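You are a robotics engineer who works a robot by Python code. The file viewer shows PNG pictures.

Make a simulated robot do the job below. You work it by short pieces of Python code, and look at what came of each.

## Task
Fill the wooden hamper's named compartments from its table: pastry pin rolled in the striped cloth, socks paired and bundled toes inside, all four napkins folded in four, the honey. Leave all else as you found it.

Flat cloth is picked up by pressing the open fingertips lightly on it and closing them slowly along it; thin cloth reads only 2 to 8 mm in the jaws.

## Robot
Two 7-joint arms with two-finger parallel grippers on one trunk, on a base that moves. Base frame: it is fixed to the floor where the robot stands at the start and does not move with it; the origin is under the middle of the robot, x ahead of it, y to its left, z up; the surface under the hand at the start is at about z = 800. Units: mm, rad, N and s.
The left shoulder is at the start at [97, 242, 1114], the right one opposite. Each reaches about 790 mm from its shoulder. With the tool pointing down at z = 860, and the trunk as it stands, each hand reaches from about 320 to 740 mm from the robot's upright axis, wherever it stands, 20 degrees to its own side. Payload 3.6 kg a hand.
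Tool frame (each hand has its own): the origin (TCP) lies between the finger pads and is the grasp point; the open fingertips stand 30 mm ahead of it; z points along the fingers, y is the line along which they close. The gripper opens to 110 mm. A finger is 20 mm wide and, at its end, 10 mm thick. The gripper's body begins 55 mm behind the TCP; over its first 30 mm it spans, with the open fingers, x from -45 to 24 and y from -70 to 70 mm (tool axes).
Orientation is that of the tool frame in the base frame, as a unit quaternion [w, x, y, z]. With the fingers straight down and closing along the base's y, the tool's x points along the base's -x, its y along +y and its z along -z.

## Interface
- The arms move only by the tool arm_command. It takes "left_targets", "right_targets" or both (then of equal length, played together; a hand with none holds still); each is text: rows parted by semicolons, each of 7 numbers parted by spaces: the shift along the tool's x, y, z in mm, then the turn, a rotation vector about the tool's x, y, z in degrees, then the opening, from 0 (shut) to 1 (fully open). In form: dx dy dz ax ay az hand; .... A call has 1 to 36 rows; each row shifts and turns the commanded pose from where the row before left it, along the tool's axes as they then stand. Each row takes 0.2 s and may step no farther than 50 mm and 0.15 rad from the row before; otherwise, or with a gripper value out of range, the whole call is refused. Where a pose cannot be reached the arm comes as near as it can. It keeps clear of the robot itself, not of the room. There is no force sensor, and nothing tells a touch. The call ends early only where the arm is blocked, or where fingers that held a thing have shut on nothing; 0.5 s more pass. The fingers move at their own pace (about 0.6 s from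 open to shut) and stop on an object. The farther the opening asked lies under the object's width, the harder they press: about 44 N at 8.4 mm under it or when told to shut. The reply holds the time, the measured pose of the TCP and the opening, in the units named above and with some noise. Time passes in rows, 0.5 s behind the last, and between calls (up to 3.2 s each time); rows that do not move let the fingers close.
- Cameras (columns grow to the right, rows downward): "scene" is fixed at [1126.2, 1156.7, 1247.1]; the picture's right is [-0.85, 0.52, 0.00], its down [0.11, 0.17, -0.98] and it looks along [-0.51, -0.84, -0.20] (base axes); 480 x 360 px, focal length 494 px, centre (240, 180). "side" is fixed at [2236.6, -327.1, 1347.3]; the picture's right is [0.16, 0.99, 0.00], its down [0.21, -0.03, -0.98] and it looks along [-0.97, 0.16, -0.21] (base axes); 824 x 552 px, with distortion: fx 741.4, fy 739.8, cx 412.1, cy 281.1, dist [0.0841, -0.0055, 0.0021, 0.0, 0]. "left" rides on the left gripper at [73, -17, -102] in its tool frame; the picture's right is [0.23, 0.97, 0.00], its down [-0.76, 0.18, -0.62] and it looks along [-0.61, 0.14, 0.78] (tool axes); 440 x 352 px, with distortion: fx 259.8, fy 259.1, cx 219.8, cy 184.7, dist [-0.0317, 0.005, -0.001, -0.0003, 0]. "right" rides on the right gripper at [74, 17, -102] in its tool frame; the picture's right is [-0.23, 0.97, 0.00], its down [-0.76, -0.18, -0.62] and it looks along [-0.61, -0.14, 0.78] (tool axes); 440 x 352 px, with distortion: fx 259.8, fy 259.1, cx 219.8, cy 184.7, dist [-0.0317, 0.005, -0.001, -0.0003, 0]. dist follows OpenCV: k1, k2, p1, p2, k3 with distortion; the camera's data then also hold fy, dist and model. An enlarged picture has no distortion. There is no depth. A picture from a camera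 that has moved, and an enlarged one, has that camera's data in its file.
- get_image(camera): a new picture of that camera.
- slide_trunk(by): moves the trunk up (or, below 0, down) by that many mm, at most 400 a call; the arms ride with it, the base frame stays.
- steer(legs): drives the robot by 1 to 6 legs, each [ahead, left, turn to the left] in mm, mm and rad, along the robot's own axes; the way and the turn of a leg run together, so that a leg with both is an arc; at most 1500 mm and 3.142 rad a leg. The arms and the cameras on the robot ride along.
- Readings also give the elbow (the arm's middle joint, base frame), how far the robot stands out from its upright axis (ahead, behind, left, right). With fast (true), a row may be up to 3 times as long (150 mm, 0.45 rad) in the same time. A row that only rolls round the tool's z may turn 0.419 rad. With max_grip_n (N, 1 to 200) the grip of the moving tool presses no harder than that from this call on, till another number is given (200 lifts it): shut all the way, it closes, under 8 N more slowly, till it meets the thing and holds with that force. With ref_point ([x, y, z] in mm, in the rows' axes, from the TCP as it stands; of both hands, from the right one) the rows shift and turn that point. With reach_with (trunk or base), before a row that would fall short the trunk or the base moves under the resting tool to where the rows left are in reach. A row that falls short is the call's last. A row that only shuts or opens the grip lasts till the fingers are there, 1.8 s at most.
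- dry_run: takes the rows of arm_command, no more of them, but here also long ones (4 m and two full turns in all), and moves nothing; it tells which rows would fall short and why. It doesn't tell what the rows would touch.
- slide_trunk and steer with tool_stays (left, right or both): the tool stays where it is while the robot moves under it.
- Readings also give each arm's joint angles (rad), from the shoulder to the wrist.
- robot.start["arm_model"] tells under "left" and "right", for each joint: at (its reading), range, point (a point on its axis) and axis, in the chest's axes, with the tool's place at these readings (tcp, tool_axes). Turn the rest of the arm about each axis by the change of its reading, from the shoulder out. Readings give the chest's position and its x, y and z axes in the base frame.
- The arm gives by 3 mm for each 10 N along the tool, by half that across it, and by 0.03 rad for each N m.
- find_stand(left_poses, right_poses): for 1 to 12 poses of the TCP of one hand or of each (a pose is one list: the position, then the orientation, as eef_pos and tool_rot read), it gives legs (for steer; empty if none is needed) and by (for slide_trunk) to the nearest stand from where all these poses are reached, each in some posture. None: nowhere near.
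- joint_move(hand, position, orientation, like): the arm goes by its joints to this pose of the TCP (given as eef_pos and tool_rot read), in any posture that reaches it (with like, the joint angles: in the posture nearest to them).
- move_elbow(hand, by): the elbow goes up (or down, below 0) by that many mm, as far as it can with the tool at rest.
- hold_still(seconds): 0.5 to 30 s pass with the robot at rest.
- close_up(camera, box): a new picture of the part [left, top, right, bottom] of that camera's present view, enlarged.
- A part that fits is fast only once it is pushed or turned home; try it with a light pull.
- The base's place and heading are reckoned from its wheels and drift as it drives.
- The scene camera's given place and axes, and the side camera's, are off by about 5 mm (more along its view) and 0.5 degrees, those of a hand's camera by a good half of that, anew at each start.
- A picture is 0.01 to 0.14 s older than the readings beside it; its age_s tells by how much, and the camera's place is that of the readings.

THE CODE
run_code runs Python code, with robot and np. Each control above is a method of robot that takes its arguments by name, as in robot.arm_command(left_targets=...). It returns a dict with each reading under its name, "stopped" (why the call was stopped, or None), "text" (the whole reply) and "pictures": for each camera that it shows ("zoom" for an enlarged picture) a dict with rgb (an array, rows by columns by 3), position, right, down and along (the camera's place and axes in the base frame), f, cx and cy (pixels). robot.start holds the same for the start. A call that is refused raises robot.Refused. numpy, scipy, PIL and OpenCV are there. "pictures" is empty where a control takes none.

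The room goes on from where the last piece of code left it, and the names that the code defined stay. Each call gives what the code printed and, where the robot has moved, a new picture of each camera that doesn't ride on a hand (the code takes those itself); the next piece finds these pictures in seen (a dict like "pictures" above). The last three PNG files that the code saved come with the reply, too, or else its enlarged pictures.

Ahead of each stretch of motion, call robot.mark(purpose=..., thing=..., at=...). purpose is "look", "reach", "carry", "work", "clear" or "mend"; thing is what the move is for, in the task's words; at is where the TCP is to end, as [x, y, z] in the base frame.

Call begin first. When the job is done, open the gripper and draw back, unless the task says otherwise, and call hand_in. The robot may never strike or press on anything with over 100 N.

Request:
begin()

```text
The code runs in /workdir/runs/start0.
clock: 0.0
left_eef_pos: [456.3, 143.2, 995.5]
left_tool_rot: [0.001, -0.002, 1.0, 0.004]
left_gripper_width: 109.9
left_joint angles: [1.97, 0.67, -1.55, 1.979, 2.423, -2.018, 1.993]
left_elbow: [355.9, 411.9, 1162.1]
right_eef_pos: [460.5, -218.0, 989.9]
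right_tool_rot: [-0.003, 0.002, 1.0, -0.003]
right_gripper_width: 109.9
right_joint angles: [1.951, 0.885, -1.548, 2.016, -2.101, 2.051, -2.69]
right_elbow: [314.9, -464.9, 1149.8]
trunk travel left (down, up): [-231.0, 532.0]
robot x, y, heading: [-1.1, -2.1, 0.002]
stands out: [520.0, 270.0, 470.0, 530.0]
chest position: [78.6, 0.1, 1117.8]
chest axes: [[0.9762, 0.0, -0.2169], [0.0, 1.0, 0.0], [0.2169, 0.0, 0.9762]]
at 0 s; pictures: scene, side
```

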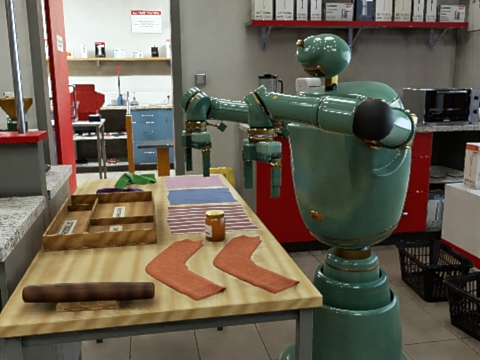

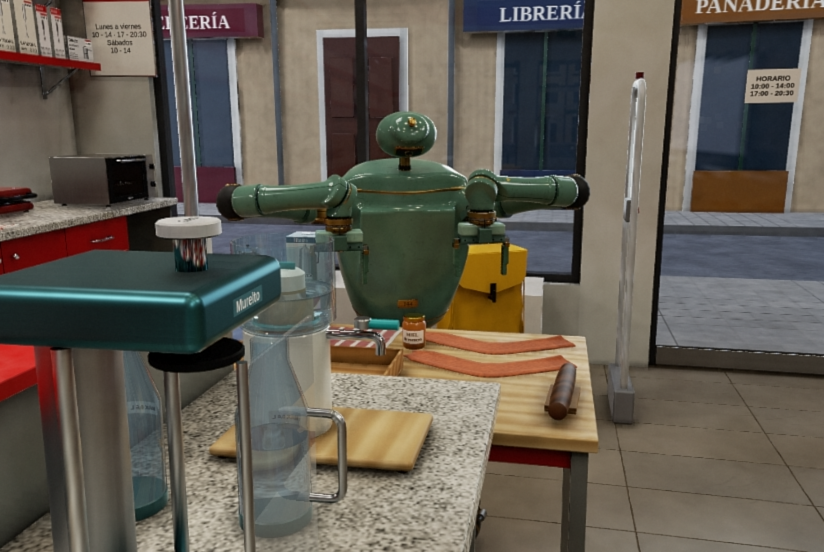

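```python
from PIL import Image
import cv2, json
print(robot.start.keys())
print(json.dumps(robot.start["arm_model"],default=str)[:3000])
def save(p,name,scale=1):
    im=Image.fromarray(np.asarray(p['rgb']).astype(np.uint8))
    if scale!=1: im=im.resize((int(im.width*scale),int(im.height*scale)),Image.LANCZOS)
    im.save(name)
r=robot.close_up(camera='scene',box=[10,150,340,345])
print(r['text']); p=r['pictures']['zoom']; print({k:v for k,v in p.items() if k!='rgb'}, p['rgb'].shape)
save(p,'z1.png')
L=robot.get_image(camera='left')['pictures']['left']; save(L,'l.png',2)
R=robot.get_image(camera='right')['pictures']['right']; save(R,'r.png',2)
print({k:v for k,v in L.items() if k!='rgb'})
```

```text
dict_keys(['stopped', 'text', 'clock', 'left_eef_pos', 'left_tool_rot', 'left_gripper_width', 'left_joint angles', 'left_elbow', 'right_eef_pos', 'right_tool_rot', 'right_gripper_width', 'right_joint angles', 'right_elbow', 'trunk travel left (down, up)', 'robot x, y, heading', 'stands out', 'chest position', 'chest axes', 'pictures', 'arm_model'])
{"left": {"at": [1.97048, 0.66951, -1.54898, 1.9799, 2.42164, -2.0169, 1.99247], "range": [[-1.15192, 2.96706], [-0.40143, 2.56563], [-2.56563, 2.56563], [0.03491, 2.51327], [-2.86234, 2.86234], [-2.86234, 2.86234], [-3.00197, 3.00197]], "point": [[19.3, 173.7, 0.1], [19.3, 241.8, 0.1], [86.9, 299.8, 28.7], [261.0, 412.5, 103.1], [308.0, 331.0, 125.2], [352.9, 141.8, 148.5], [364.9, 142.3, 94.8]], "axis": [[0.0, -1.0, 0.0], [-0.3896, 0.0, 0.921], [-0.7221, -0.6206, -0.3055], [0.402, -0.0171, -0.9155], [-0.2293, 0.9661, -0.1187], [-0.8825, 0.3472, 0.3172], [-0.2193, -0.0081, 0.9756]], "slides": [false, false, false, false, false, false, false], "tcp": [394.5, 143.4, -36.9], "tool_axes": [[-0.9756, -0.004, -0.2193], [-0.0057, 1.0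, 0.007], [0.2193, 0.0081, -0.9756]]}, "right": {"at": [1.95145, 0.88506, -1.54793, 2.01586, -2.10155, 2.05094, -2.6892], "range": [[-1.15192, 2.96706], [-0.40143, 2.56563], [-2.56563, 2.56563], [0.03491, 2.51327], [-2.86234, 2.86234], [-2.86234, 2.86234], [-3.00197, 3.00197]], "point": [[19.3, -173.6, 0.2], [19.3, -241.7, 0.2], [74.3, -314.1, 22.2], [223.3, -464.7, 82.7], [283.4, -393.7, 109.2], [359.3, -216.6, 144.0], [371.0, -216.9, 90.2]], "axis": [[0.0, -1.0, 0.0], [0.3722, 0.0, -0.9282], [0.5877, -0.774, 0.2357], [-0.3885, -0.0145, 0.9213], [0.3875, 0.9046, 0.1776], [-0.2603, 0.777, -0.5732], [0.213, -0.0057, -0.977]], "slides": [false, false, false, false, false, false, false], "tcp": [399.8, -217.7, -41.7], "tool_axes": [[-0.977, 0.0027, -0.213], [0.0038, 1.0, -0.005], [0.213, -0.0057, -0.977]]}}
1.45 times; it has an f, cx and cy of its own
{'position': array([1126.2, 1156.7, 1247.1]), 'right': array([-0.8536,  0.521 ,  0.    ]), 'down': array([ 0.1051,  0.1722, -0.9794]), 'along': array([-0.5103, -0.836 , -0.2018]), 'f': 719.3, 'cx': 334.5, 'cy': 98.2, 'age_s': 0.077} (360, 480, 3)
{'position': array([ 382.3,  125.1, 1098. ]), 'right': array([-0.2313,  0.9729,  0.0081]), 'down': array([0.7606, 0.1757, 0.6249]), 'along': array([ 0.6066,  0.1507, -0.7807]), 'f': 259.8, 'cx': 219.8, 'cy': 184.7, 'fy': 259.1, 'dist': array([-0.0317,  0.005 , -0.001 , -0.0003,  0.    ]), 'model': 'radial', 'age_s': 0.096}
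at 0 s; pictures: z1.png, l.png, r.png
```

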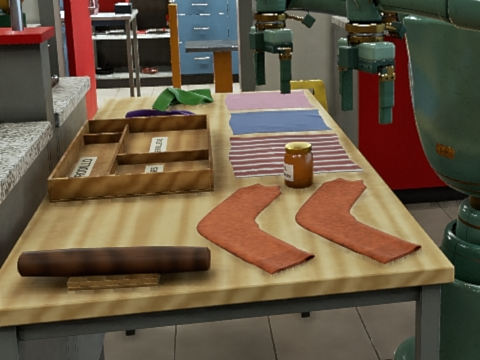

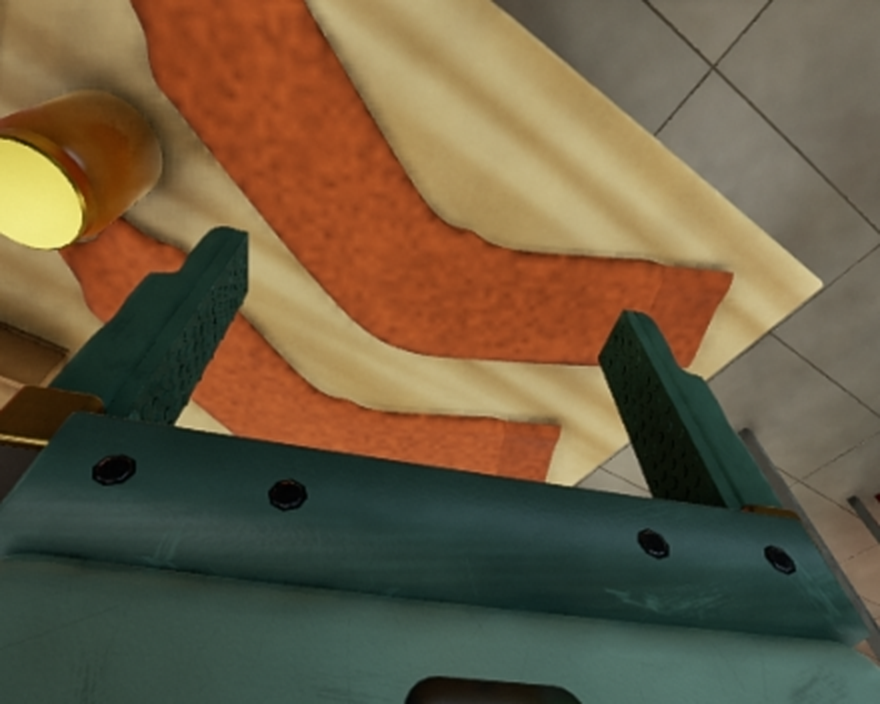

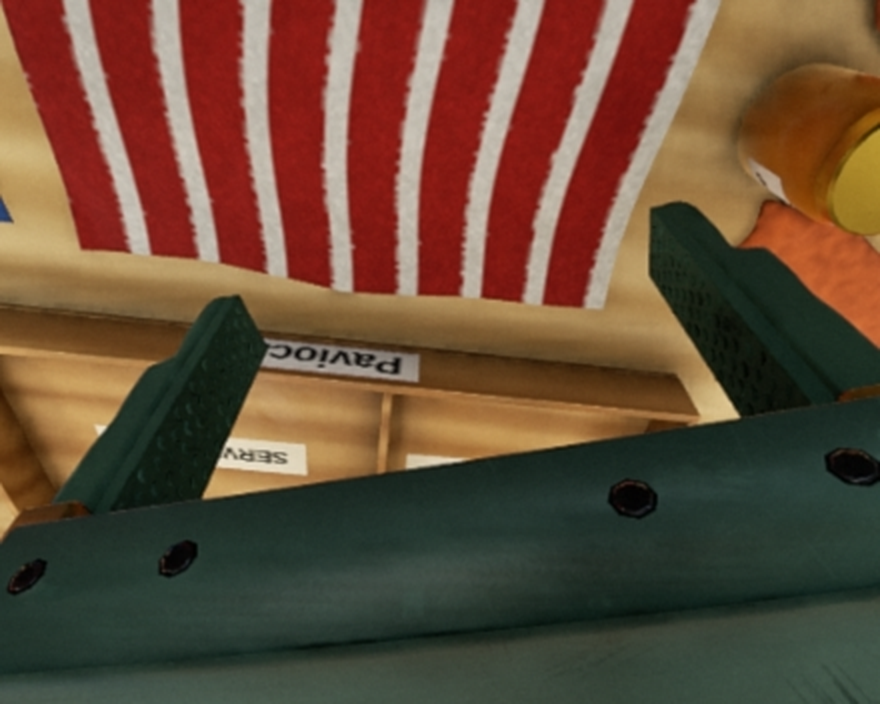

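```python
def zoom(cam,box,name,scale=2):
    p=robot.close_up(camera=cam,box=box)['pictures']['zoom']; save(p,name,scale); return p
Z1=zoom('scene',[35,170,175,275],'z1.png')
Z2=zoom('scene',[85,155,245,235],'z2.png')
Z3=zoom('scene',[10,225,330,345],'z3.png')
```

```text
at 0 s; pictures: z1.png, z2.png, z3.png
```

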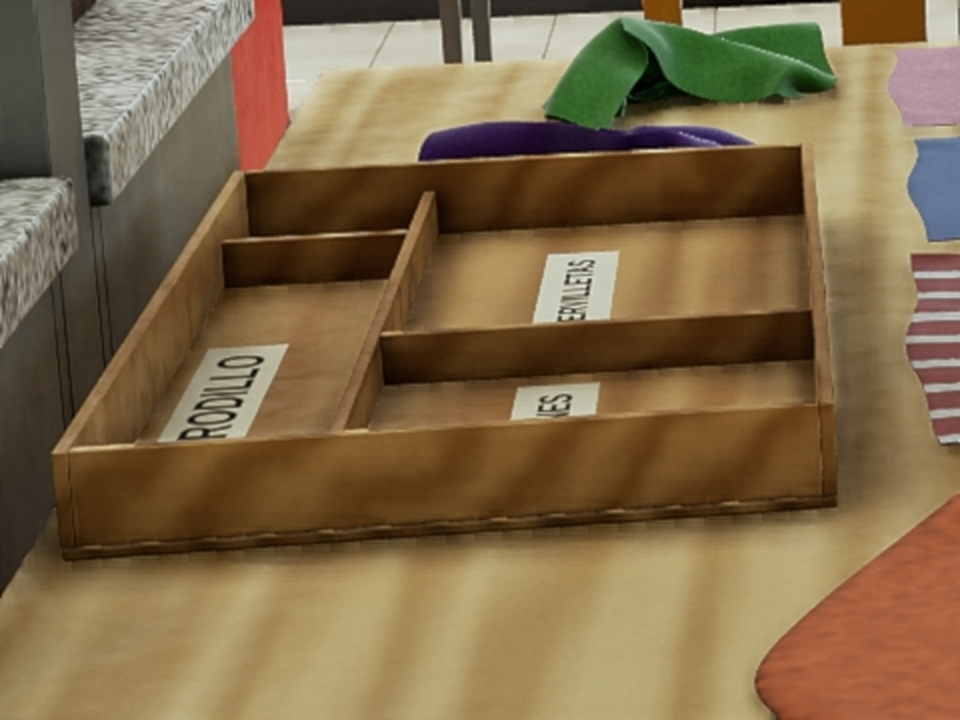

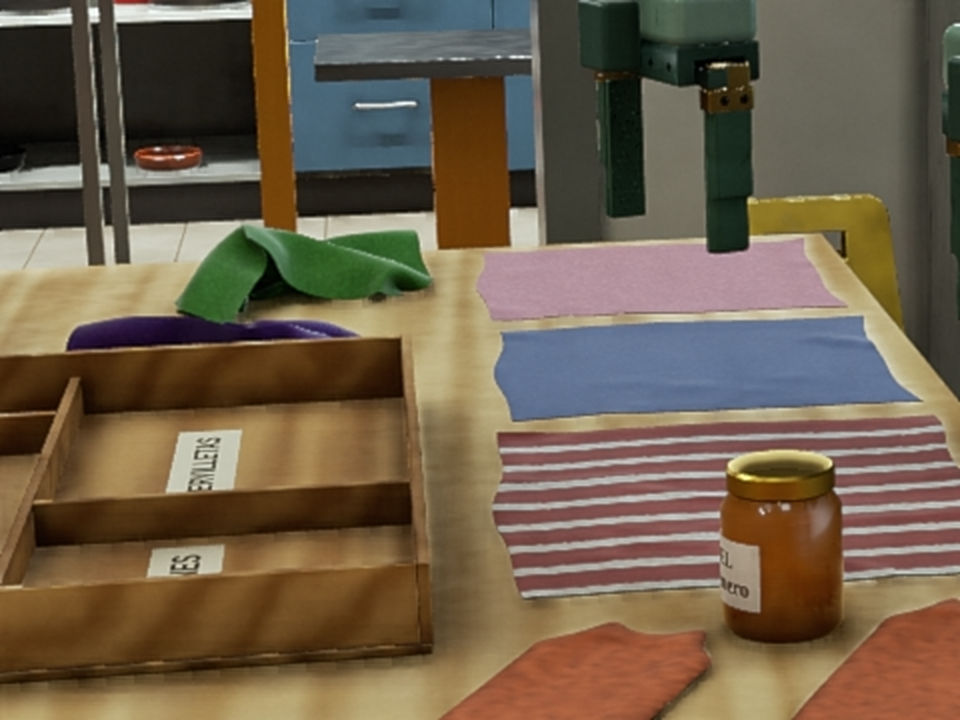

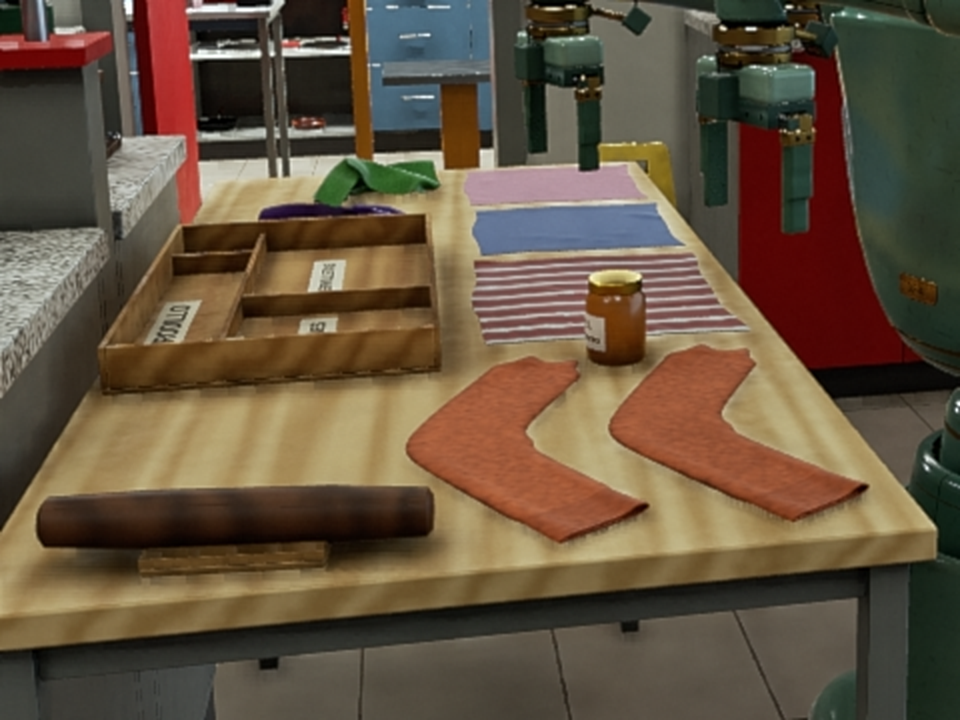

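```python
from scipy.spatial.transform import Rotation as Rot
from PIL import ImageDraw
def cam_axes(p): return np.array([p['right'],p['down'],p['along']],float)
def proj(p,X):
    X=np.asarray(X,float); c=(X-np.asarray(p['position']))@cam_axes(p).T
    x=c[...,0]/c[...,2]; y=c[...,1]/c[...,2]
    d=p.get('dist',None)
    if d is not None:
        k1,k2,p1,p2,k3=d; r2=x*x+y*y; rad=1+k1*r2+k2*r2*r2+k3*r2**3
        x,y=x*rad+2*p1*x*y+p2*(r2+2*x*x), y*rad+p1*(r2+2*y*y)+2*p2*x*y
    u=p['f']*x+p['cx']; v=p.get('fy',p['f'])*y+p['cy']
    bad=c[...,2]<=1
    u=np.where(bad,-1e4,u); v=np.where(bad,-1e4,v)
    return np.stack([u,v],-1)
def ray(p,u,v):
    x=(u-p['cx'])/p['f']; y=(v-p['cy'])/p.get('fy',p['f'])
    d=p.get('dist',None)
    if d is not None:
        k1,k2,p1,p2,k3=d; x0,y0=x,y
        for i in range(20):
            r2=x*x+y*y; rad=1+k1*r2+k2*r2*r2+k3*r2**3
            x,y=(x0-(2*p1*x*y+p2*(r2+2*x*x)))/rad,(y0-(p1*(r2+2*y*y)+2*p2*x*y))/rad
    w=np.array([x,y,1.])@cam_axes(p); return w/np.linalg.norm(w)
def hit(p,u,v,z=800,s=1):
    w=ray(p,u/s,v/s); o=np.asarray(p['position'],float); return o+w*(z-o[2])/w[2]
def tri(obs):
    A=np.zeros((3,3)); b=np.zeros(3)
    for p,u,v in obs:
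        w=ray(p,u,v); M=np.eye(3)-np.outer(w,w); A+=M; b+=M@np.asarray(p['position'],float)
    X=np.linalg.solve(A,b)
    return X,[np.round(proj(p,X)-[u,v],1) for p,u,v in obs]
def topview(ps,xr,yr,z=800,res=1.0,name=None,grid=50):
    # picture: up = +x, left = +y
    xs=np.arange(xr[1],xr[0],-res); ys=np.arange(yr[1],yr[0],-res)
    XX,YY=np.meshgrid(xs,ys,indexing='ij'); P=np.stack([XX,YY,np.full_like(XX,z,dtype=float)],-1)
    out=np.zeros(XX.shape+(3,),np.uint8)
    for p in ps:
        uv=proj(p,P).astype(np.float32); h,w=p['rgb'].shape[:2]
        c=(P-np.asarray(p['position']))@cam_axes(p).T
        ok=(uv[...,0]>=0)&(uv[...,0]<w-1)&(uv[...,1]>=0)&(uv[...,1]<h-1)&(np.hypot(c[...,0],c[...,1])<1.5*c[...,2])
        im=cv2.remap(np.asarray(p['rgb']).astype(np.uint8),uv[...,0]-0.5,uv[...,1]-0.5,cv2.INTER_CUBIC)
        out[ok]=im[ok]
    im=Image.fromarray(out); d=ImageDraw.Draw(im,'RGBA')
    if grid:
        for x in range(int(np.ceil(xr[0]/grid))*grid,int(xr[1])+1,grid):
            r=(xr[1]-x)/res; d.line([(0,r),(im.width,r)],fill=(255,255,255,110 if x%100==0 else 50)); d.text((2,r),str(x),fill=(255,255,0,255))
        for y in range(int(np.ceil(yr[0]/grid))*grid,int(yr[1])+1,grid):
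            c=(yr[1]-y)/res; d.line([(c,0),(c,im.height)],fill=(255,255,255,110 if y%100==0 else 50)); d.text((c+2,2),str(y),fill=(255,255,0,255))
    if name: im.save(name)
    return im
S0=robot.get_image(camera='scene')['pictures']['scene']
topview([S0,Z3,Z2,Z1],(-200,1200),(-1200,700),res=1.5,name='t.png',grid=100)
topview([L,R],(200,1000),(-600,500),res=1.0,name='t2.png',grid=100)
Z4=zoom('side',[380,290,620,460],'z4.png',1.3)
```

```text
at 0 s; pictures: t.png, t2.png, z4.png
```

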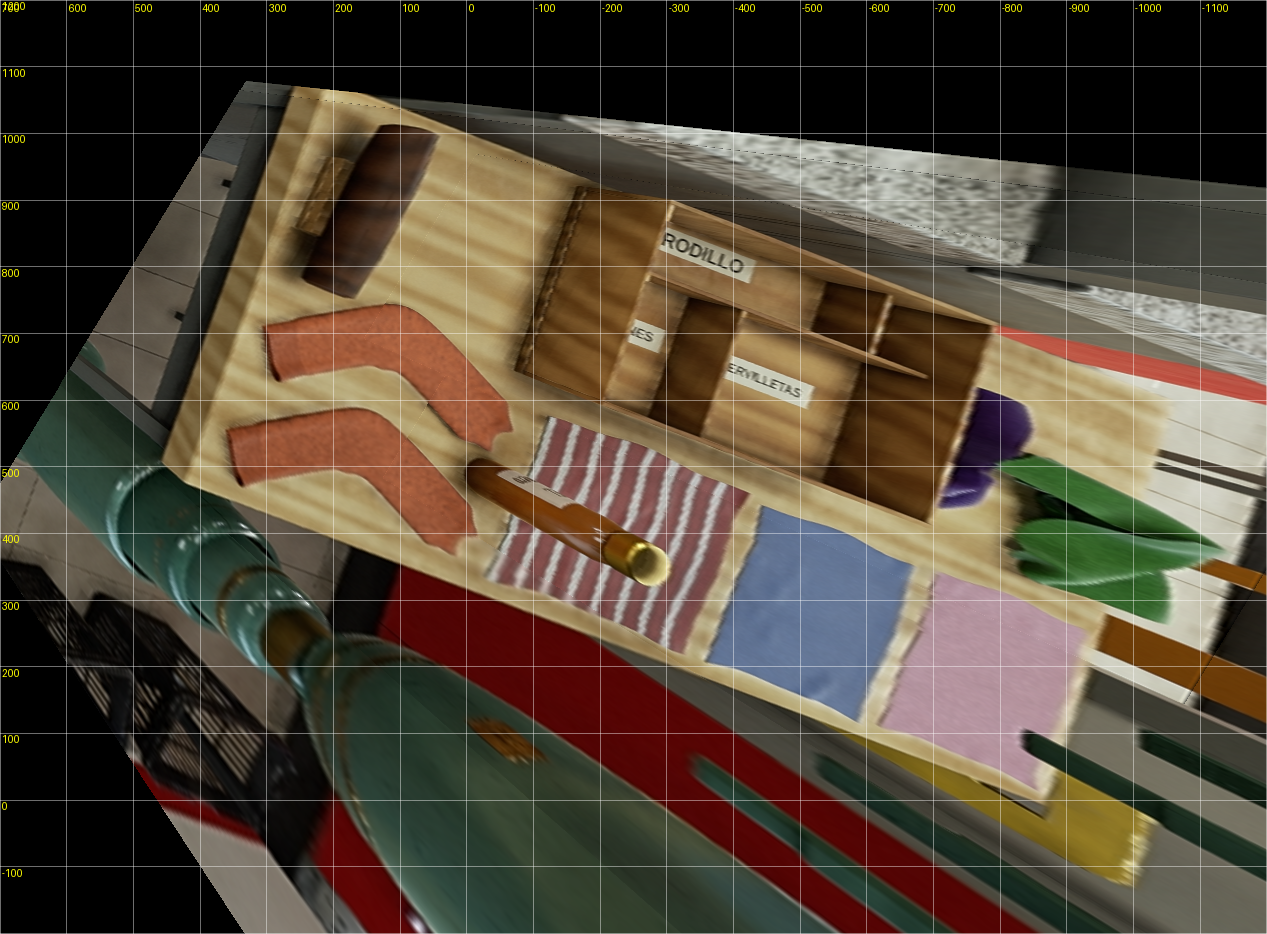

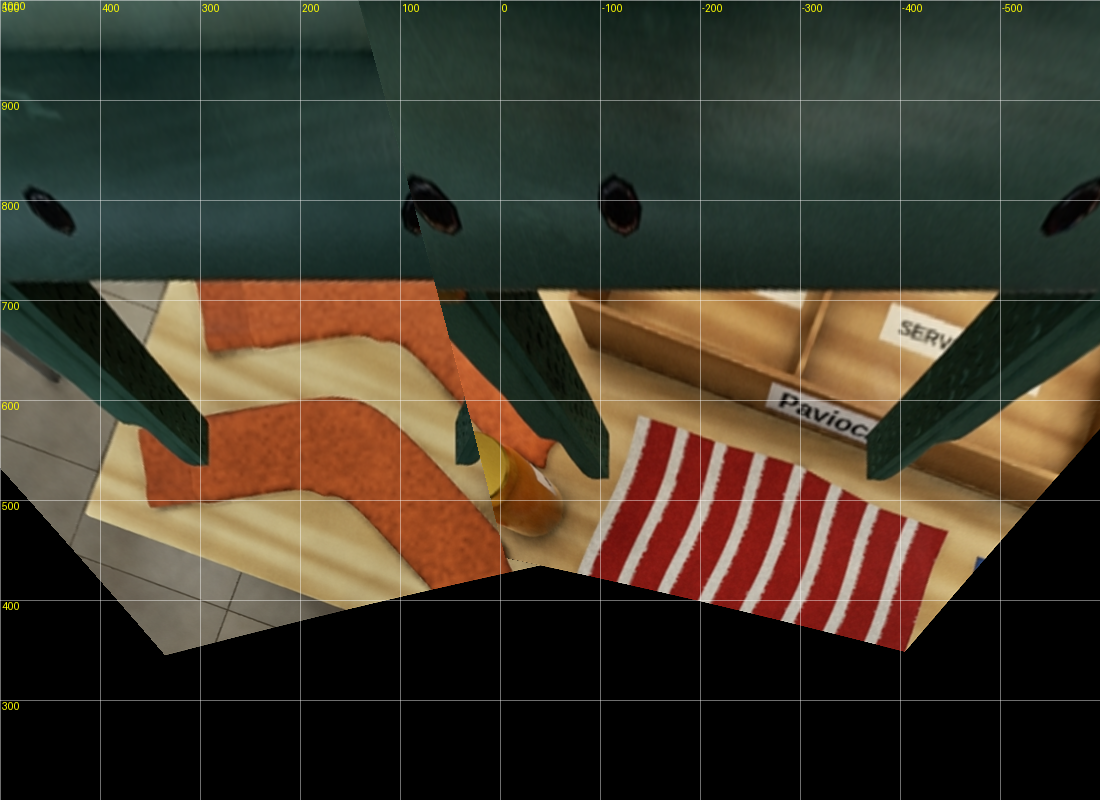

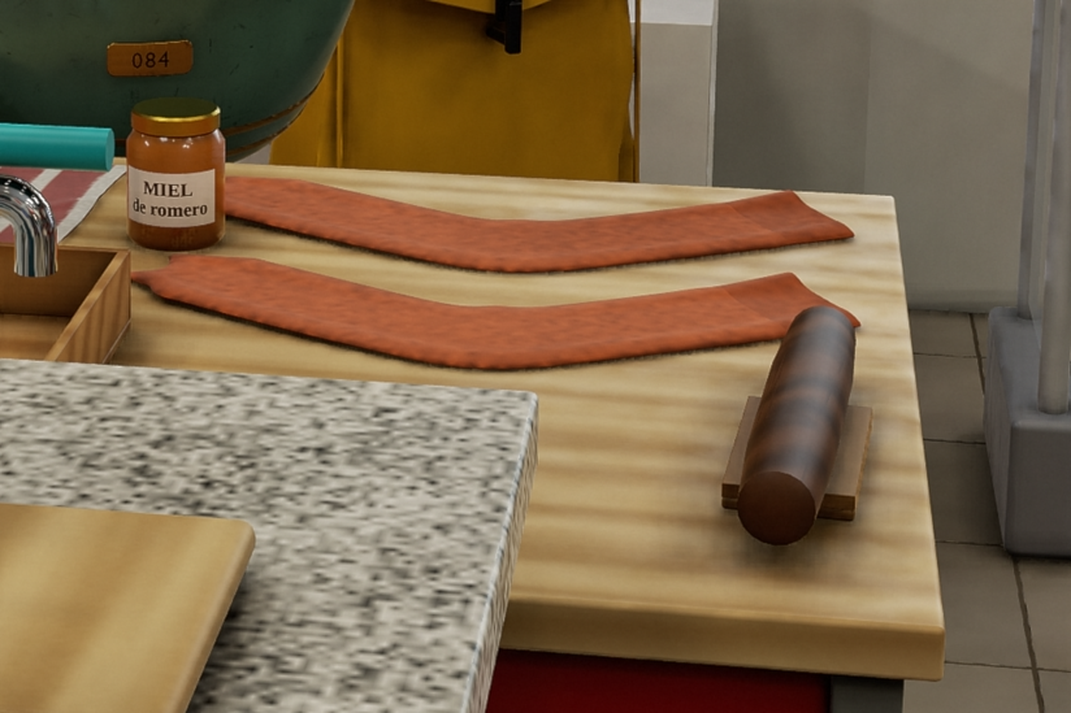

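```python
s4=1.3
def T(*o): 
    X,e=tri(o); return np.round(X,1),e
print('table near-left corner',T((Z3,936/2,527/2),(Z4,893/s4,197/s4),(L,822/2,285/2)))
print('table far-left corner',hit(Z4,943,628,800,s4))
print('sock1 cuff near',T((Z3,868/2,486/2),(Z4,792/s4,191/s4),(L,733/2,273/2)))
print('sock2 cuff near',T((Z3,649/2,506/2),(Z4,792/s4,273/s4),(L,560/2,426/2)))
print('sock1 cuff far',T((Z3,793/2,519/2),(Z4,855/s4,236/s4),(L,690/2,367/2)))
print('jar top',T((Z2,780/2,464/2),(Z4,176/s4,106/s4)))
print('hamper near-left top',T((Z1,833/2,403/2),(Z4,131/s4,250/s4),(R,698/2,418/2)))
print('hamper near-left bot',T((Z1,837/2,505/2),(Z4,131/s4,320/s4),(R,678/2,373/2)))
print('cloth far-left',T((Z2,522/2,597/2),(R,603/2,309/2)))
print('cloth far-right',T((Z2,498/2,433/2),(R,80/2,248/2)))
print('pin far end',T((Z3,42/2,522/2),(Z4,777/s4,508/s4)))
print('pin near end',T((Z3,431/2,511/2),(Z4,822/s4,332/s4)))
```

```text
table near-left corner (array([478.7, 413.1, 801.8]), [array([-5.3, -2.6]), array([5.8, 3.1]), array([ 4.4, -4.7])])
table far-left corner [1077.98237491  189.10259636  800.        ]
sock1 cuff near (array([483.5, 344.5, 809.1]), [array([-4.1, -3. ]), array([4.2, 4.4]), array([ 3.9, -3.9])])
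sock2 cuff near (array([635.3, 287.5, 808.2]), [array([-3. , -3.9]), array([2.9, 3.9]), array([ 2.1, -2.8])])
sock1 cuff far (array([559.2, 356.8, 805.5]), [array([-3.9, -2.9]), array([5.8, 1.2]), array([ 1.5, -4.1])])
jar top (array([479. , -38.7, 877.4]), [array([ 0.7, -3.8]), array([0.9, 4.8])])
hamper near-left top (array([643.7, -89.2, 844.5]), [array([-7.5, -7.4]), array([2.3, 1.9]), array([ 0.7, -5.7])])
hamper near-left bot (array([642.3, -88.1, 802.4]), [array([-5.5, -8.5]), array([3.6, 4.9]), array([ 0.2, -4.2])])
cloth far-left (array([ 577.9, -135.6,  800.5]), [array([-6. , -2.6]), array([ 1.7, -4.8])])
cloth far-right (array([ 460.8, -439.4,  800.8]), [array([-5.7, -3.8]), array([ 1.8, -6.6])])
pin far end (array([1012.1,  140.7,  826.5]), [array([ 1.1, -2.9]), array([2.7, 6.5])])
pin near end (array([779.7, 249.3, 822.4]), [array([ 0.9, -3.3]), array([2.3, 6.6])])
at 0 s; pictures: none, as the robot has not moved
```

```python
import time
TH=np.radians(-20.2)
Rt=Rot.from_euler('z',TH); RT=Rt.as_matrix()
T0=np.zeros(3)   # table frame origin in base frame
def t2b(p): return np.asarray(p,float)@RT.T+T0
def b2t(p): return (np.asarray(p,float)-T0)@RT
def q2R(q): return Rot.from_quat([q[1],q[2],q[3],q[0]])
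def R2q(R): x,y,z,w=R.as_quat(); return [w,x,y,z]
DOWN=q2R([0,0,1,0])
def ori(yaw=0,pitch=0,roll=0):
    # table frame: yaw about z (deg), pitch>0 = fingers lean ahead (away from the camera side), roll about the yawed ahead axis
    return Rot.from_euler('z',yaw,degrees=True)*Rot.from_euler('y',-pitch,degrees=True)*Rot.from_euler('x',roll,degrees=True)*DOWN
def pose_b(p,R): return list(map(float,t2b(p)))+list(map(float,R2q(Rt*R)))
def tcam(p):
    q=dict(p); q['position']=b2t(p['position'])
    for k in ('right','down','along'): q[k]=np.asarray(p[k],float)@RT
    return q
topview([tcam(x) for x in (S0,Z3,Z2,Z1)],(250,1000),(-900,600),res=1.2,name='t.png',grid=50)
print(ori(0,20).as_matrix().round(2))
for nm,l,r_ in [('pin',[pose_b([773,492,825],ori(-5))],None),('pin tilt',[pose_b([773,492,825],ori(-5,25))],None),
   ('cloth',[pose_b([340,0,828],ori(0))],[pose_b([340,-180,828],ori(0))]),
   ('rod',[pose_b([865,50,840],ori(90))],[pose_b([865,-100,840],ori(90))])]:
    kw={}
    if l: kw['left_poses']=l
    if r_: kw['right_poses']=r_
    try: print(nm,robot.find_stand(**kw))
    except Exception as e: print(nm,e)
```

```text
[[-0.94  0.    0.34]
 [ 0.    1.    0.  ]
 [-0.34  0.   -0.94]]
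pin {'stopped': None, 'text': 'legs: [[225.0, 75.0, 0.0], [0.0, 0.0, -0.524]]\nby: 0.0', 'legs': [[225.0, 75.0, 0.0], [0.0, 0.0, -0.524]], 'by': 0.0, 'pictures': {}}
pin tilt {'stopped': None, 'text': 'legs: [[225.0, 75.0, 0.0], [0.0, 0.0, -0.262]]\nby: 0.0', 'legs': [[225.0, 75.0, 0.0], [0.0, 0.0, -0.262]], 'by': 0.0, 'pictures': {}}
cloth {'stopped': None, 'text': 'legs: []\nby: 100.0', 'legs': [], 'by': 100.0, 'pictures': {}}
rod {'stopped': None, 'text': 'legs: None\nby: None', 'legs': None, 'by': None, 'pictures': {}}
at 0 s; pictures: scene, side, t.png
```

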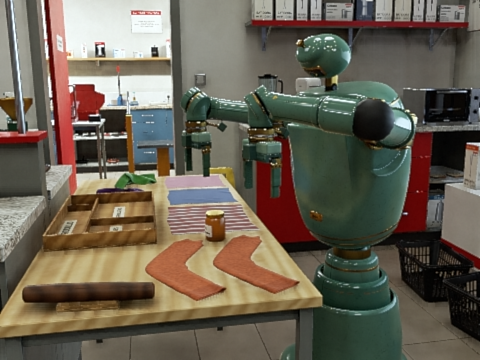

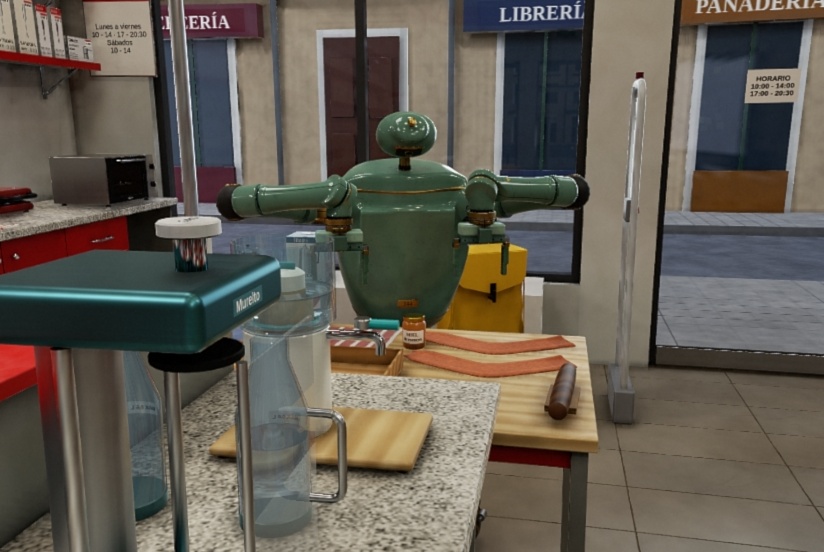

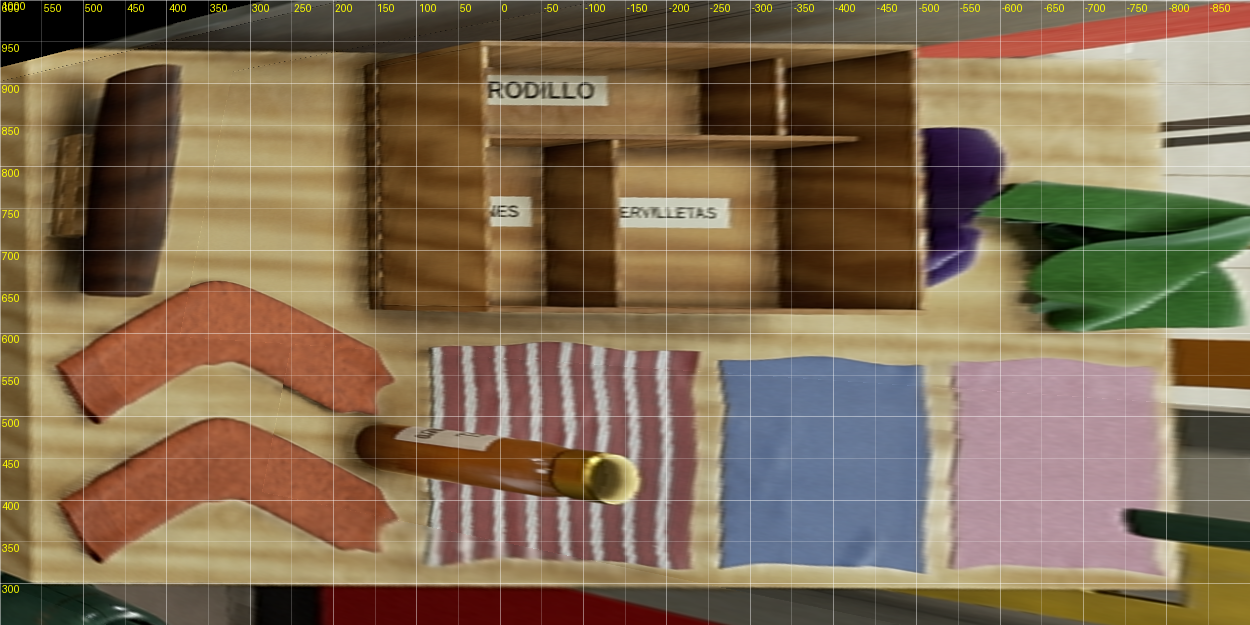

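```python
print('plate',T((Z3,918/2,290/2),(Z4,150/s4,58/s4)))
Z5=zoom('scene',[220,20,480,360],'z1.png')
AM=robot.start['arm_model']
def fk_chest(hand,q):
    m=AM[hand]; R=np.eye(3); t=np.zeros(3); pts=[]; axs=[]
    for i in range(7):
        ax=np.array(m['axis'][i]); ax=ax/np.linalg.norm(ax); pt=np.array(m['point'][i])
        pts.append(R@pt+t); axs.append(R@ax)
        Ri=Rot.from_rotvec(ax*(q[i]-m['at'][i])).as_matrix()
        t=R@(pt-Ri@pt)+t; R=R@Ri
    return R@np.array(m['tcp'])+t, R@np.array(m['tool_axes']).T, np.array(pts), np.array(axs)
st=robot.start
for h in ('left','right'):
    p,Rm,pts,_=fk_chest(h,st[h+'_joint angles']); C=np.array(st['chest axes']).T
    print(C@p+st['chest position'], (C@Rm).round(3)); print((pts@C.T+st['chest position']).round(0))
    print(np.linalg.norm(np.diff(pts,axis=0),axis=1))
print(robot.dry_run(left_targets='-280 0 160 0 0 0 1')['text'])
print(robot.dry_run(left_targets='-330 0 160 0 0 0 1')['text'])
print(robot.dry_run(left_targets='-380 0 160 0 0 0 1')['text'])
print(robot.dry_run(left_targets='-380 0 160 0 -30 0 1')['text'])
print(robot.dry_run(left_targets='-420 0 160 0 -40 0 1')['text'])
```

```text
plate (array([138.2,  -1.5, 822.7]), [array([ 0.3, -1.5]), array([0.6, 3.7])])
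[455.69664957 143.9667386  995.78990058] [[-1.    -0.005  0.   ]
 [-0.005  1.     0.009]
 [-0.     0.009 -1.   ]]
[[  97.  174. 1114.]
 [  97.  242. 1114.]
 [ 170.  300. 1127.]
 [ 356.  413. 1162.]
 [ 407.  331. 1173.]
 [ 456.  142. 1186.]
 [ 456.  143. 1131.]]
[ 68.1         93.550628   220.33488149  96.64191637 195.84570457
  55.02672078]
[ 459.63943294 -217.53250115  990.18622457] [[-1.     0.002 -0.005]
 [ 0.002  1.    -0.006]
 [ 0.005 -0.006 -1.   ]]
[[  97. -174. 1114.]
 [  97. -242. 1114.]
 [ 156. -314. 1123.]
 [ 315. -465. 1150.]
 [ 379. -394. 1163.]
 [ 461. -216. 1180.]
 [ 460. -217. 1125.]]
[ 68.1         93.54549695 220.32160584  96.72259302 195.79647596
  55.0583327 ]
left hand would fall short: row 1 (row 1: the arm is stretched; short by 53.0 mm and 0.0 rad; the last pose is in reach with the trunk moved by -100.0 mm; with reach_with the robot looks for a place from which the rows are in reach)
left hand would fall short: row 1 (row 1: the arm is stretched; short by 104.0 mm and 0.0 rad; no clear posture reaches the last pose from here; it does with the base 100.0 mm ahead and 0.0 to the left and the trunk moved by -150.0; with reach_with the robot looks for a place from which the rows are in reach)
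left hand would fall short: row 1 (row 1: the arm is stretched; short by 156.0 mm and 0.0 rad; no clear posture reaches the last pose from here; it does with the base 200.0 mm ahead and 0.0 to the left; with reach_with the robot looks for a place from which the rows are in reach)
left hand would fall short: row 1 (row 1: the arm is stretched; short by 74.0 mm and 0.087 rad; the last pose is in reach with the trunk moved by -150.0 mm; with reach_with the robot looks for a place from which the rows are in reach)
left hand would fall short: row 1 (row 1: the arm is stretched; short by 96.0 mm and 0.14 rad; the last pose is in reach with the trunk moved by -150.0 mm; with reach_with the robot looks for a place from which the rows are in reach)
at 0 s; pictures: scene, side, z1.png
```

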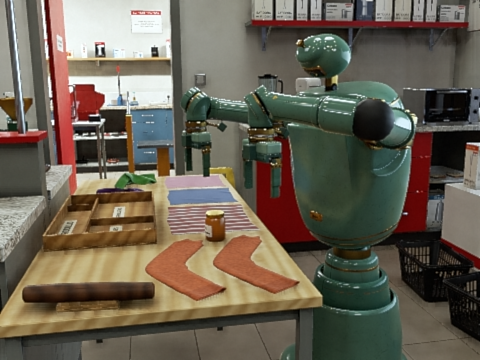

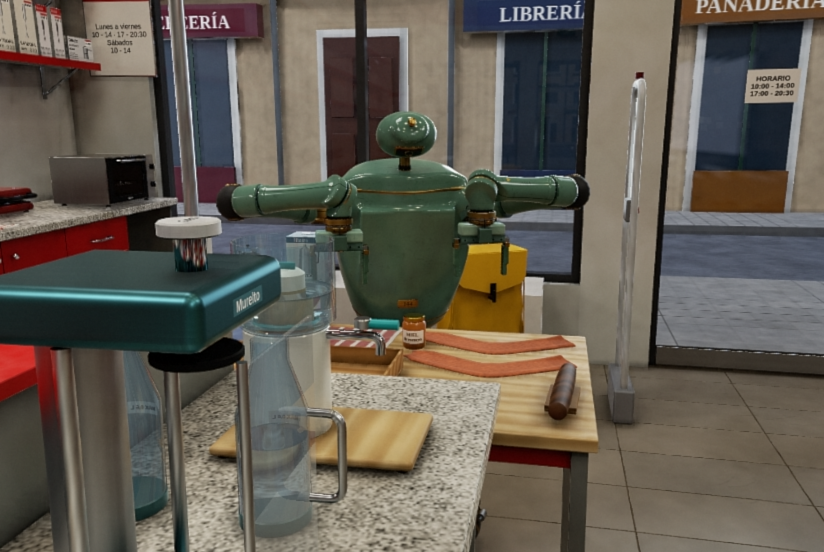

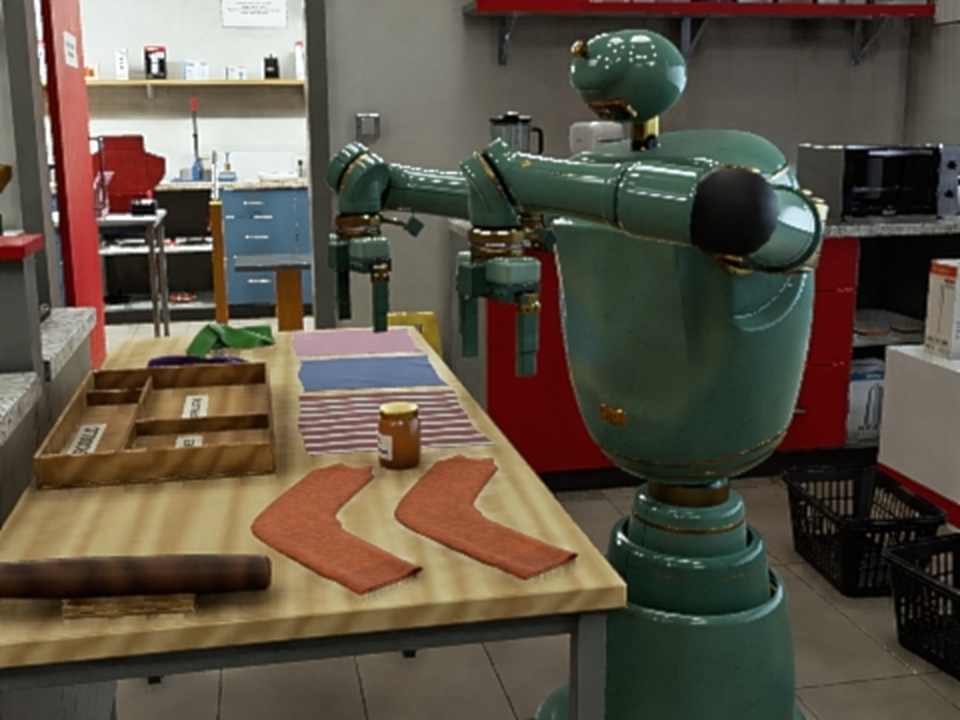

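```python
def tool_pt(st,h,pt): return np.array(st[h+'_eef_pos'])+q2R(st[h+'_tool_rot']).apply(pt)
ims=[]
for h,p in (('left',L),('right',R)):
    im=Image.fromarray(p['rgb']).resize((1320,1056),Image.LANCZOS); d=ImageDraw.Draw(im)
    for sx in (-10,10):
        for sy in (-65,-55,55,65):
            for z in (30,0):
                u,v=proj(p,tool_pt(st,h,[sx,sy,z]))*3
                d.ellipse([u-3,v-3,u+3,v+3],fill=(255,0,255) if z==30 else (0,255,255))
    im=im.crop((150,200,1250,750)); im.save(h+'_c.png')
Z6=zoom('scene',[15,255,175,335],'z1.png')
```

```text
at 0 s; pictures: left_c.png, right_c.png, z1.png
```

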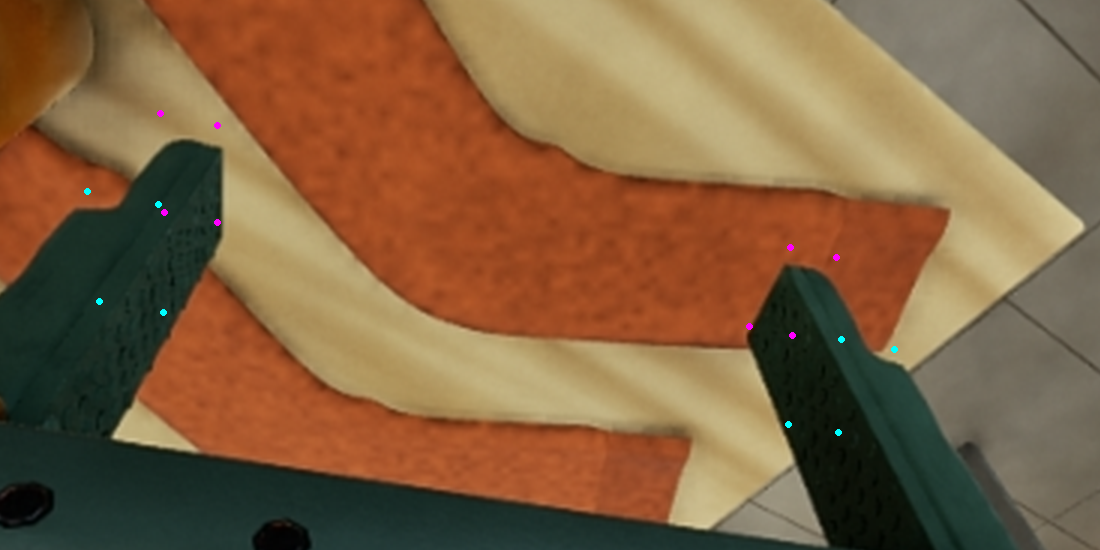

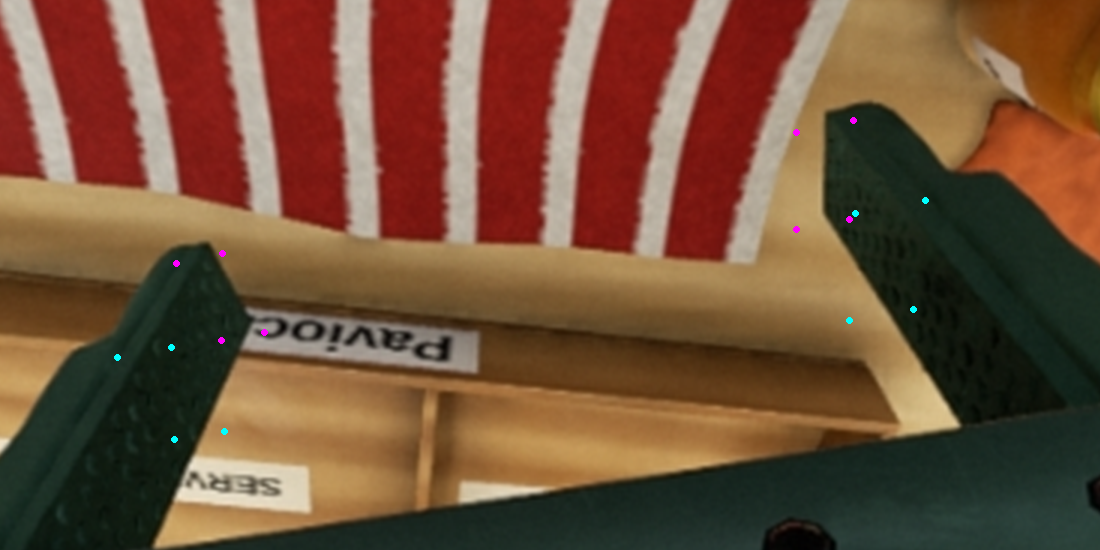

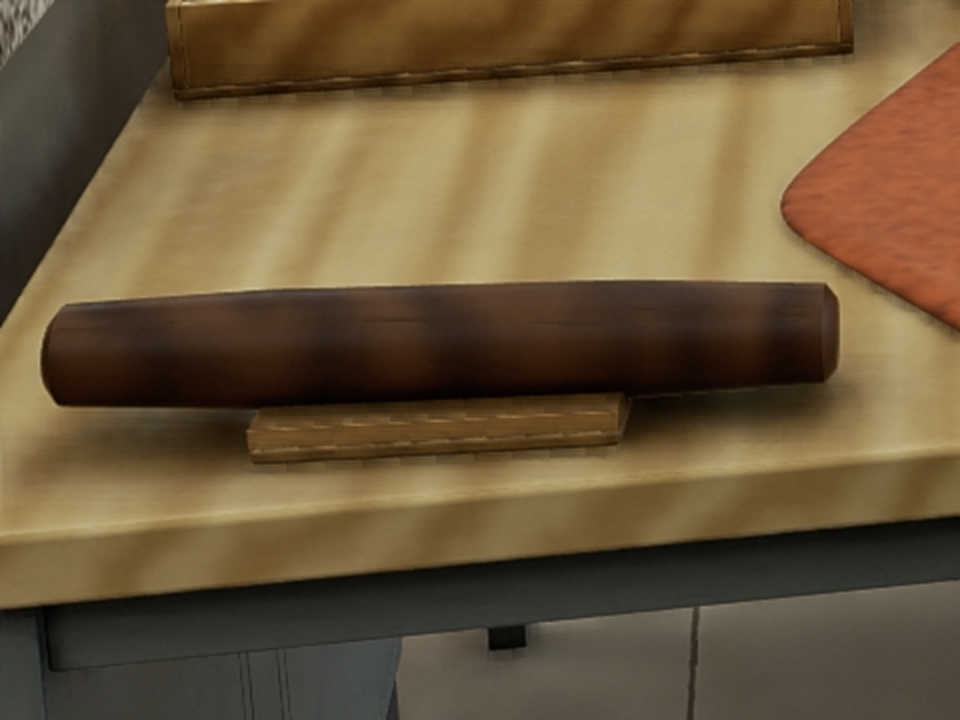

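```python
lib=r'''
import numpy as np, time
from scipy.spatial.transform import Rotation as Rot, Slerp
from scipy.ndimage import gaussian_filter1d
ST={}; CMD={}; GRIP={'left':1.0,'right':1.0}
def upd(r):
    for k,v in r.items():
        if k not in('pictures','text'): ST[k]=v
def meas(h): return b2t(ST[h+'_eef_pos']), Rt.inv()*q2R(ST[h+'_tool_rot'])
def sync(hs=('left','right')):
    for h in hs: CMD[h]=meas(h)
def ypr(R):
    e=(R*DOWN.inv()).as_euler('ZYX',degrees=True); return np.round([e[0],-e[1],e[2]],1)
def basepose():
    x,y,hd=ST['robot x, y, heading']; p=b2t([x,y,0]); return np.array([p[0],p[1],hd-TH])
def show():
    for h in('left','right'):
        p,R=meas(h); print(h,np.round(p,1),ypr(R),'w',ST[h+'_gripper_width'],'err',np.round(p-CMD[h][0],1),round(np.degrees((CMD[h][1].inv()*R).magnitude()),1),'q',np.round(ST[h+'_joint angles'],2),'elb',np.round(b2t(ST[h+'_elbow'])))
    print('t',ST['clock'],'base',np.round(basepose(),3),'chest',np.round(b2t(ST['chest position'])),'stopped',ST.get('stopped'))
def dense(start,g0,wps,blend=0):
    # waypoints (p,R,g) -> fine path
    P=[np.array(start[0],float)]; Q=[start[1]]; G=[g0]
    for w in wps:
        p=P[-1] if w[0] is None else np.array(w[0],float); R=Q[-1] if len(w)<2 or w[1] is None else w[1]; g=G[-1] if len(w)<3 or w[2] is None else w[2]
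        P.append(p);Q.append(R);G.append(g)
    return P,Q,G
def plan(paths,v=40,w=0.13,blend=25,ease=True,n=None):
    # paths: {hand:[waypoints]} with the same number of waypoints; returns poses for each row
    D={h:dense(CMD[h],GRIP[h],wp) for h,wp in paths.items()}
    m=len(next(iter(paths.values()))); seg=np.zeros(m)
    for h,(P,Q,G) in D.items():
        for i in range(m):
            seg[i]=max(seg[i],np.linalg.norm(P[i+1]-P[i])/v,(Q[i].inv()*Q[i+1]).magnitude()/w,1e-3)
    s=np.r_[0,np.cumsum(seg)]; tot=s[-1]; N=600; ss=np.linspace(0,tot,N)
    if n is None: n=max(1,int(np.ceil(tot+(1.5 if ease and tot>1.5 else 0))))
    if ease and n>=4:
        vel=np.ones(n); vel[0]=0.55; vel[-1]=0.3; vel[-2]=0.7
    else: vel=np.ones(n)
    u=np.cumsum(vel)/vel.sum()*tot
    out={}
    for h,(P,Q,G) in D.items():
        Pf=np.stack([np.interp(ss,s,np.array(P)[:,k]) for k in range(3)],1)
        if blend>0 and m>1:
            sg=blend/v/2/tot*N; pad=N-1
            ext=np.vstack([2*Pf[0]-Pf[pad:0:-1],Pf,2*Pf[-1]-Pf[-2:-pad-2:-1]])
            Pf=gaussian_filter1d(ext,sg,axis=0,mode='nearest')[pad:pad+N]
        sl=Slerp(s,Rot.concatenate(Q))
        out[h]=[(np.array([np.interp(x,ss,Pf[:,k]) for k in range(3)]),sl(min(x,tot)),float(np.interp(x,s,G))) for x in u]
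        out[h][-1]=(P[-1],Q[-1],G[-1])
    return out
def rows_of(h,poses,start=None):
    p,R=start or CMD[h]; rows=[]
    for (p2,R2,g) in poses:
        d=R.inv().apply(p2-p); rv=np.degrees((R.inv()*R2).as_rotvec())
        rows.append(' '.join('%.3f'%x for x in list(d)+list(rv))+' %.4f'%np.clip(g,0,1)); p,R=p2,R2
    return rows
def play(out,dry=False,**kw):
    n=len(next(iter(out.values()))); r=None
    for i in range(0,n,36):
        a={h+'_targets':'; '.join(rows_of(h,ps[i:i+36],None if (not dry or i==0) else ps[i-1][:2])) for h,ps in out.items()}
        if dry:
            print(n,'rows:',robot.dry_run(**a)['text']); return
        t=time.time(); r=robot.arm_command(**a,**kw); upd(r)
        for h,ps in out.items():
            l=ps[i:i+36][-1]; CMD[h]=(l[0],l[1]); GRIP[h]=l[2]
        if r['stopped']:
            print('STOPPED',r['stopped']); sync(out.keys()); raise RuntimeError('stopped: '+str(r['stopped']))
    return r
def go(left=None,right=None,v=40,w=0.13,blend=25,ease=True,n=None,dry=False,**kw):
    paths={h:p for h,p in(('left',left),('right',right)) if p is not None}
    return play(plan(paths,v,w,blend,ease,n),dry,**kw)
def mark(purpose,thing,at): robot.mark(purpose=purpose,thing=thing,at=[round(float(x),1) for x in t2b(at)])
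def drive_leg(a,b,hd=0):
    # one arc leg that ends at table-frame (a,b,heading)
    x,y,h0=basepose(); dh=hd-h0; d=np.array([a-x,b-y]); c,s=np.cos(h0),np.sin(h0)
    d=np.array([c*d[0]+s*d[1],-s*d[0]+c*d[1]])
    if abs(dh)>1e-3:
        A=np.array([[np.sin(dh),-(1-np.cos(dh))],[1-np.cos(dh),np.sin(dh)]])/dh; d=np.linalg.solve(A,d)
    return [float(d[0]),float(d[1]),float(dh)]
def drive(a,b,hd=0,**kw):
    r=robot.steer(legs=[drive_leg(a,b,hd)],**kw); upd(r); sync(); return r
'''
open('/workdir/lib.py','w').write(lib); exec(lib)
upd(robot.start); sync(); show()
r=robot.get_image(camera='left'); print(r.keys(), r['text'])
print(drive_leg(110,260,0))
print(robot.find_stand(left_poses=[pose_b([773-110,492-260,848],ori(-5))]))
```

```text
left [378.8 292.  995.5] [20.4  0.1  0.5] w 109.9 err [0. 0. 0.] 0.0 q [ 1.97  0.67 -1.55  1.98  2.42 -2.02  1.99] elb [ 192.  509. 1162.]
right [507.5 -45.6 989.9] [20.  -0.3 -0.3] w 109.9 err [0. 0. 0.] 0.0 q [ 1.95  0.88 -1.55  2.02 -2.1   2.05 -2.69] elb [ 456. -328. 1150.]
t 0.0 base [-0.307 -2.351  0.355] chest [  74.   27. 1118.] stopped None
dict_keys(['stopped', 'text', 'taken', 'pictures']) taken
[155.6582924558433, 240.04146831237034, -0.35455650890285456]
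{'stopped': None, 'text': 'legs: [[75.0, 0.0, 0.0], [0.0, 0.0, -0.262]]\nby: -100.0', 'legs': [[75.0, 0.0, 0.0], [0.0, 0.0, -0.262]], 'by': -100.0, 'pictures': {}}
at 0 s; pictures: scene, side
```

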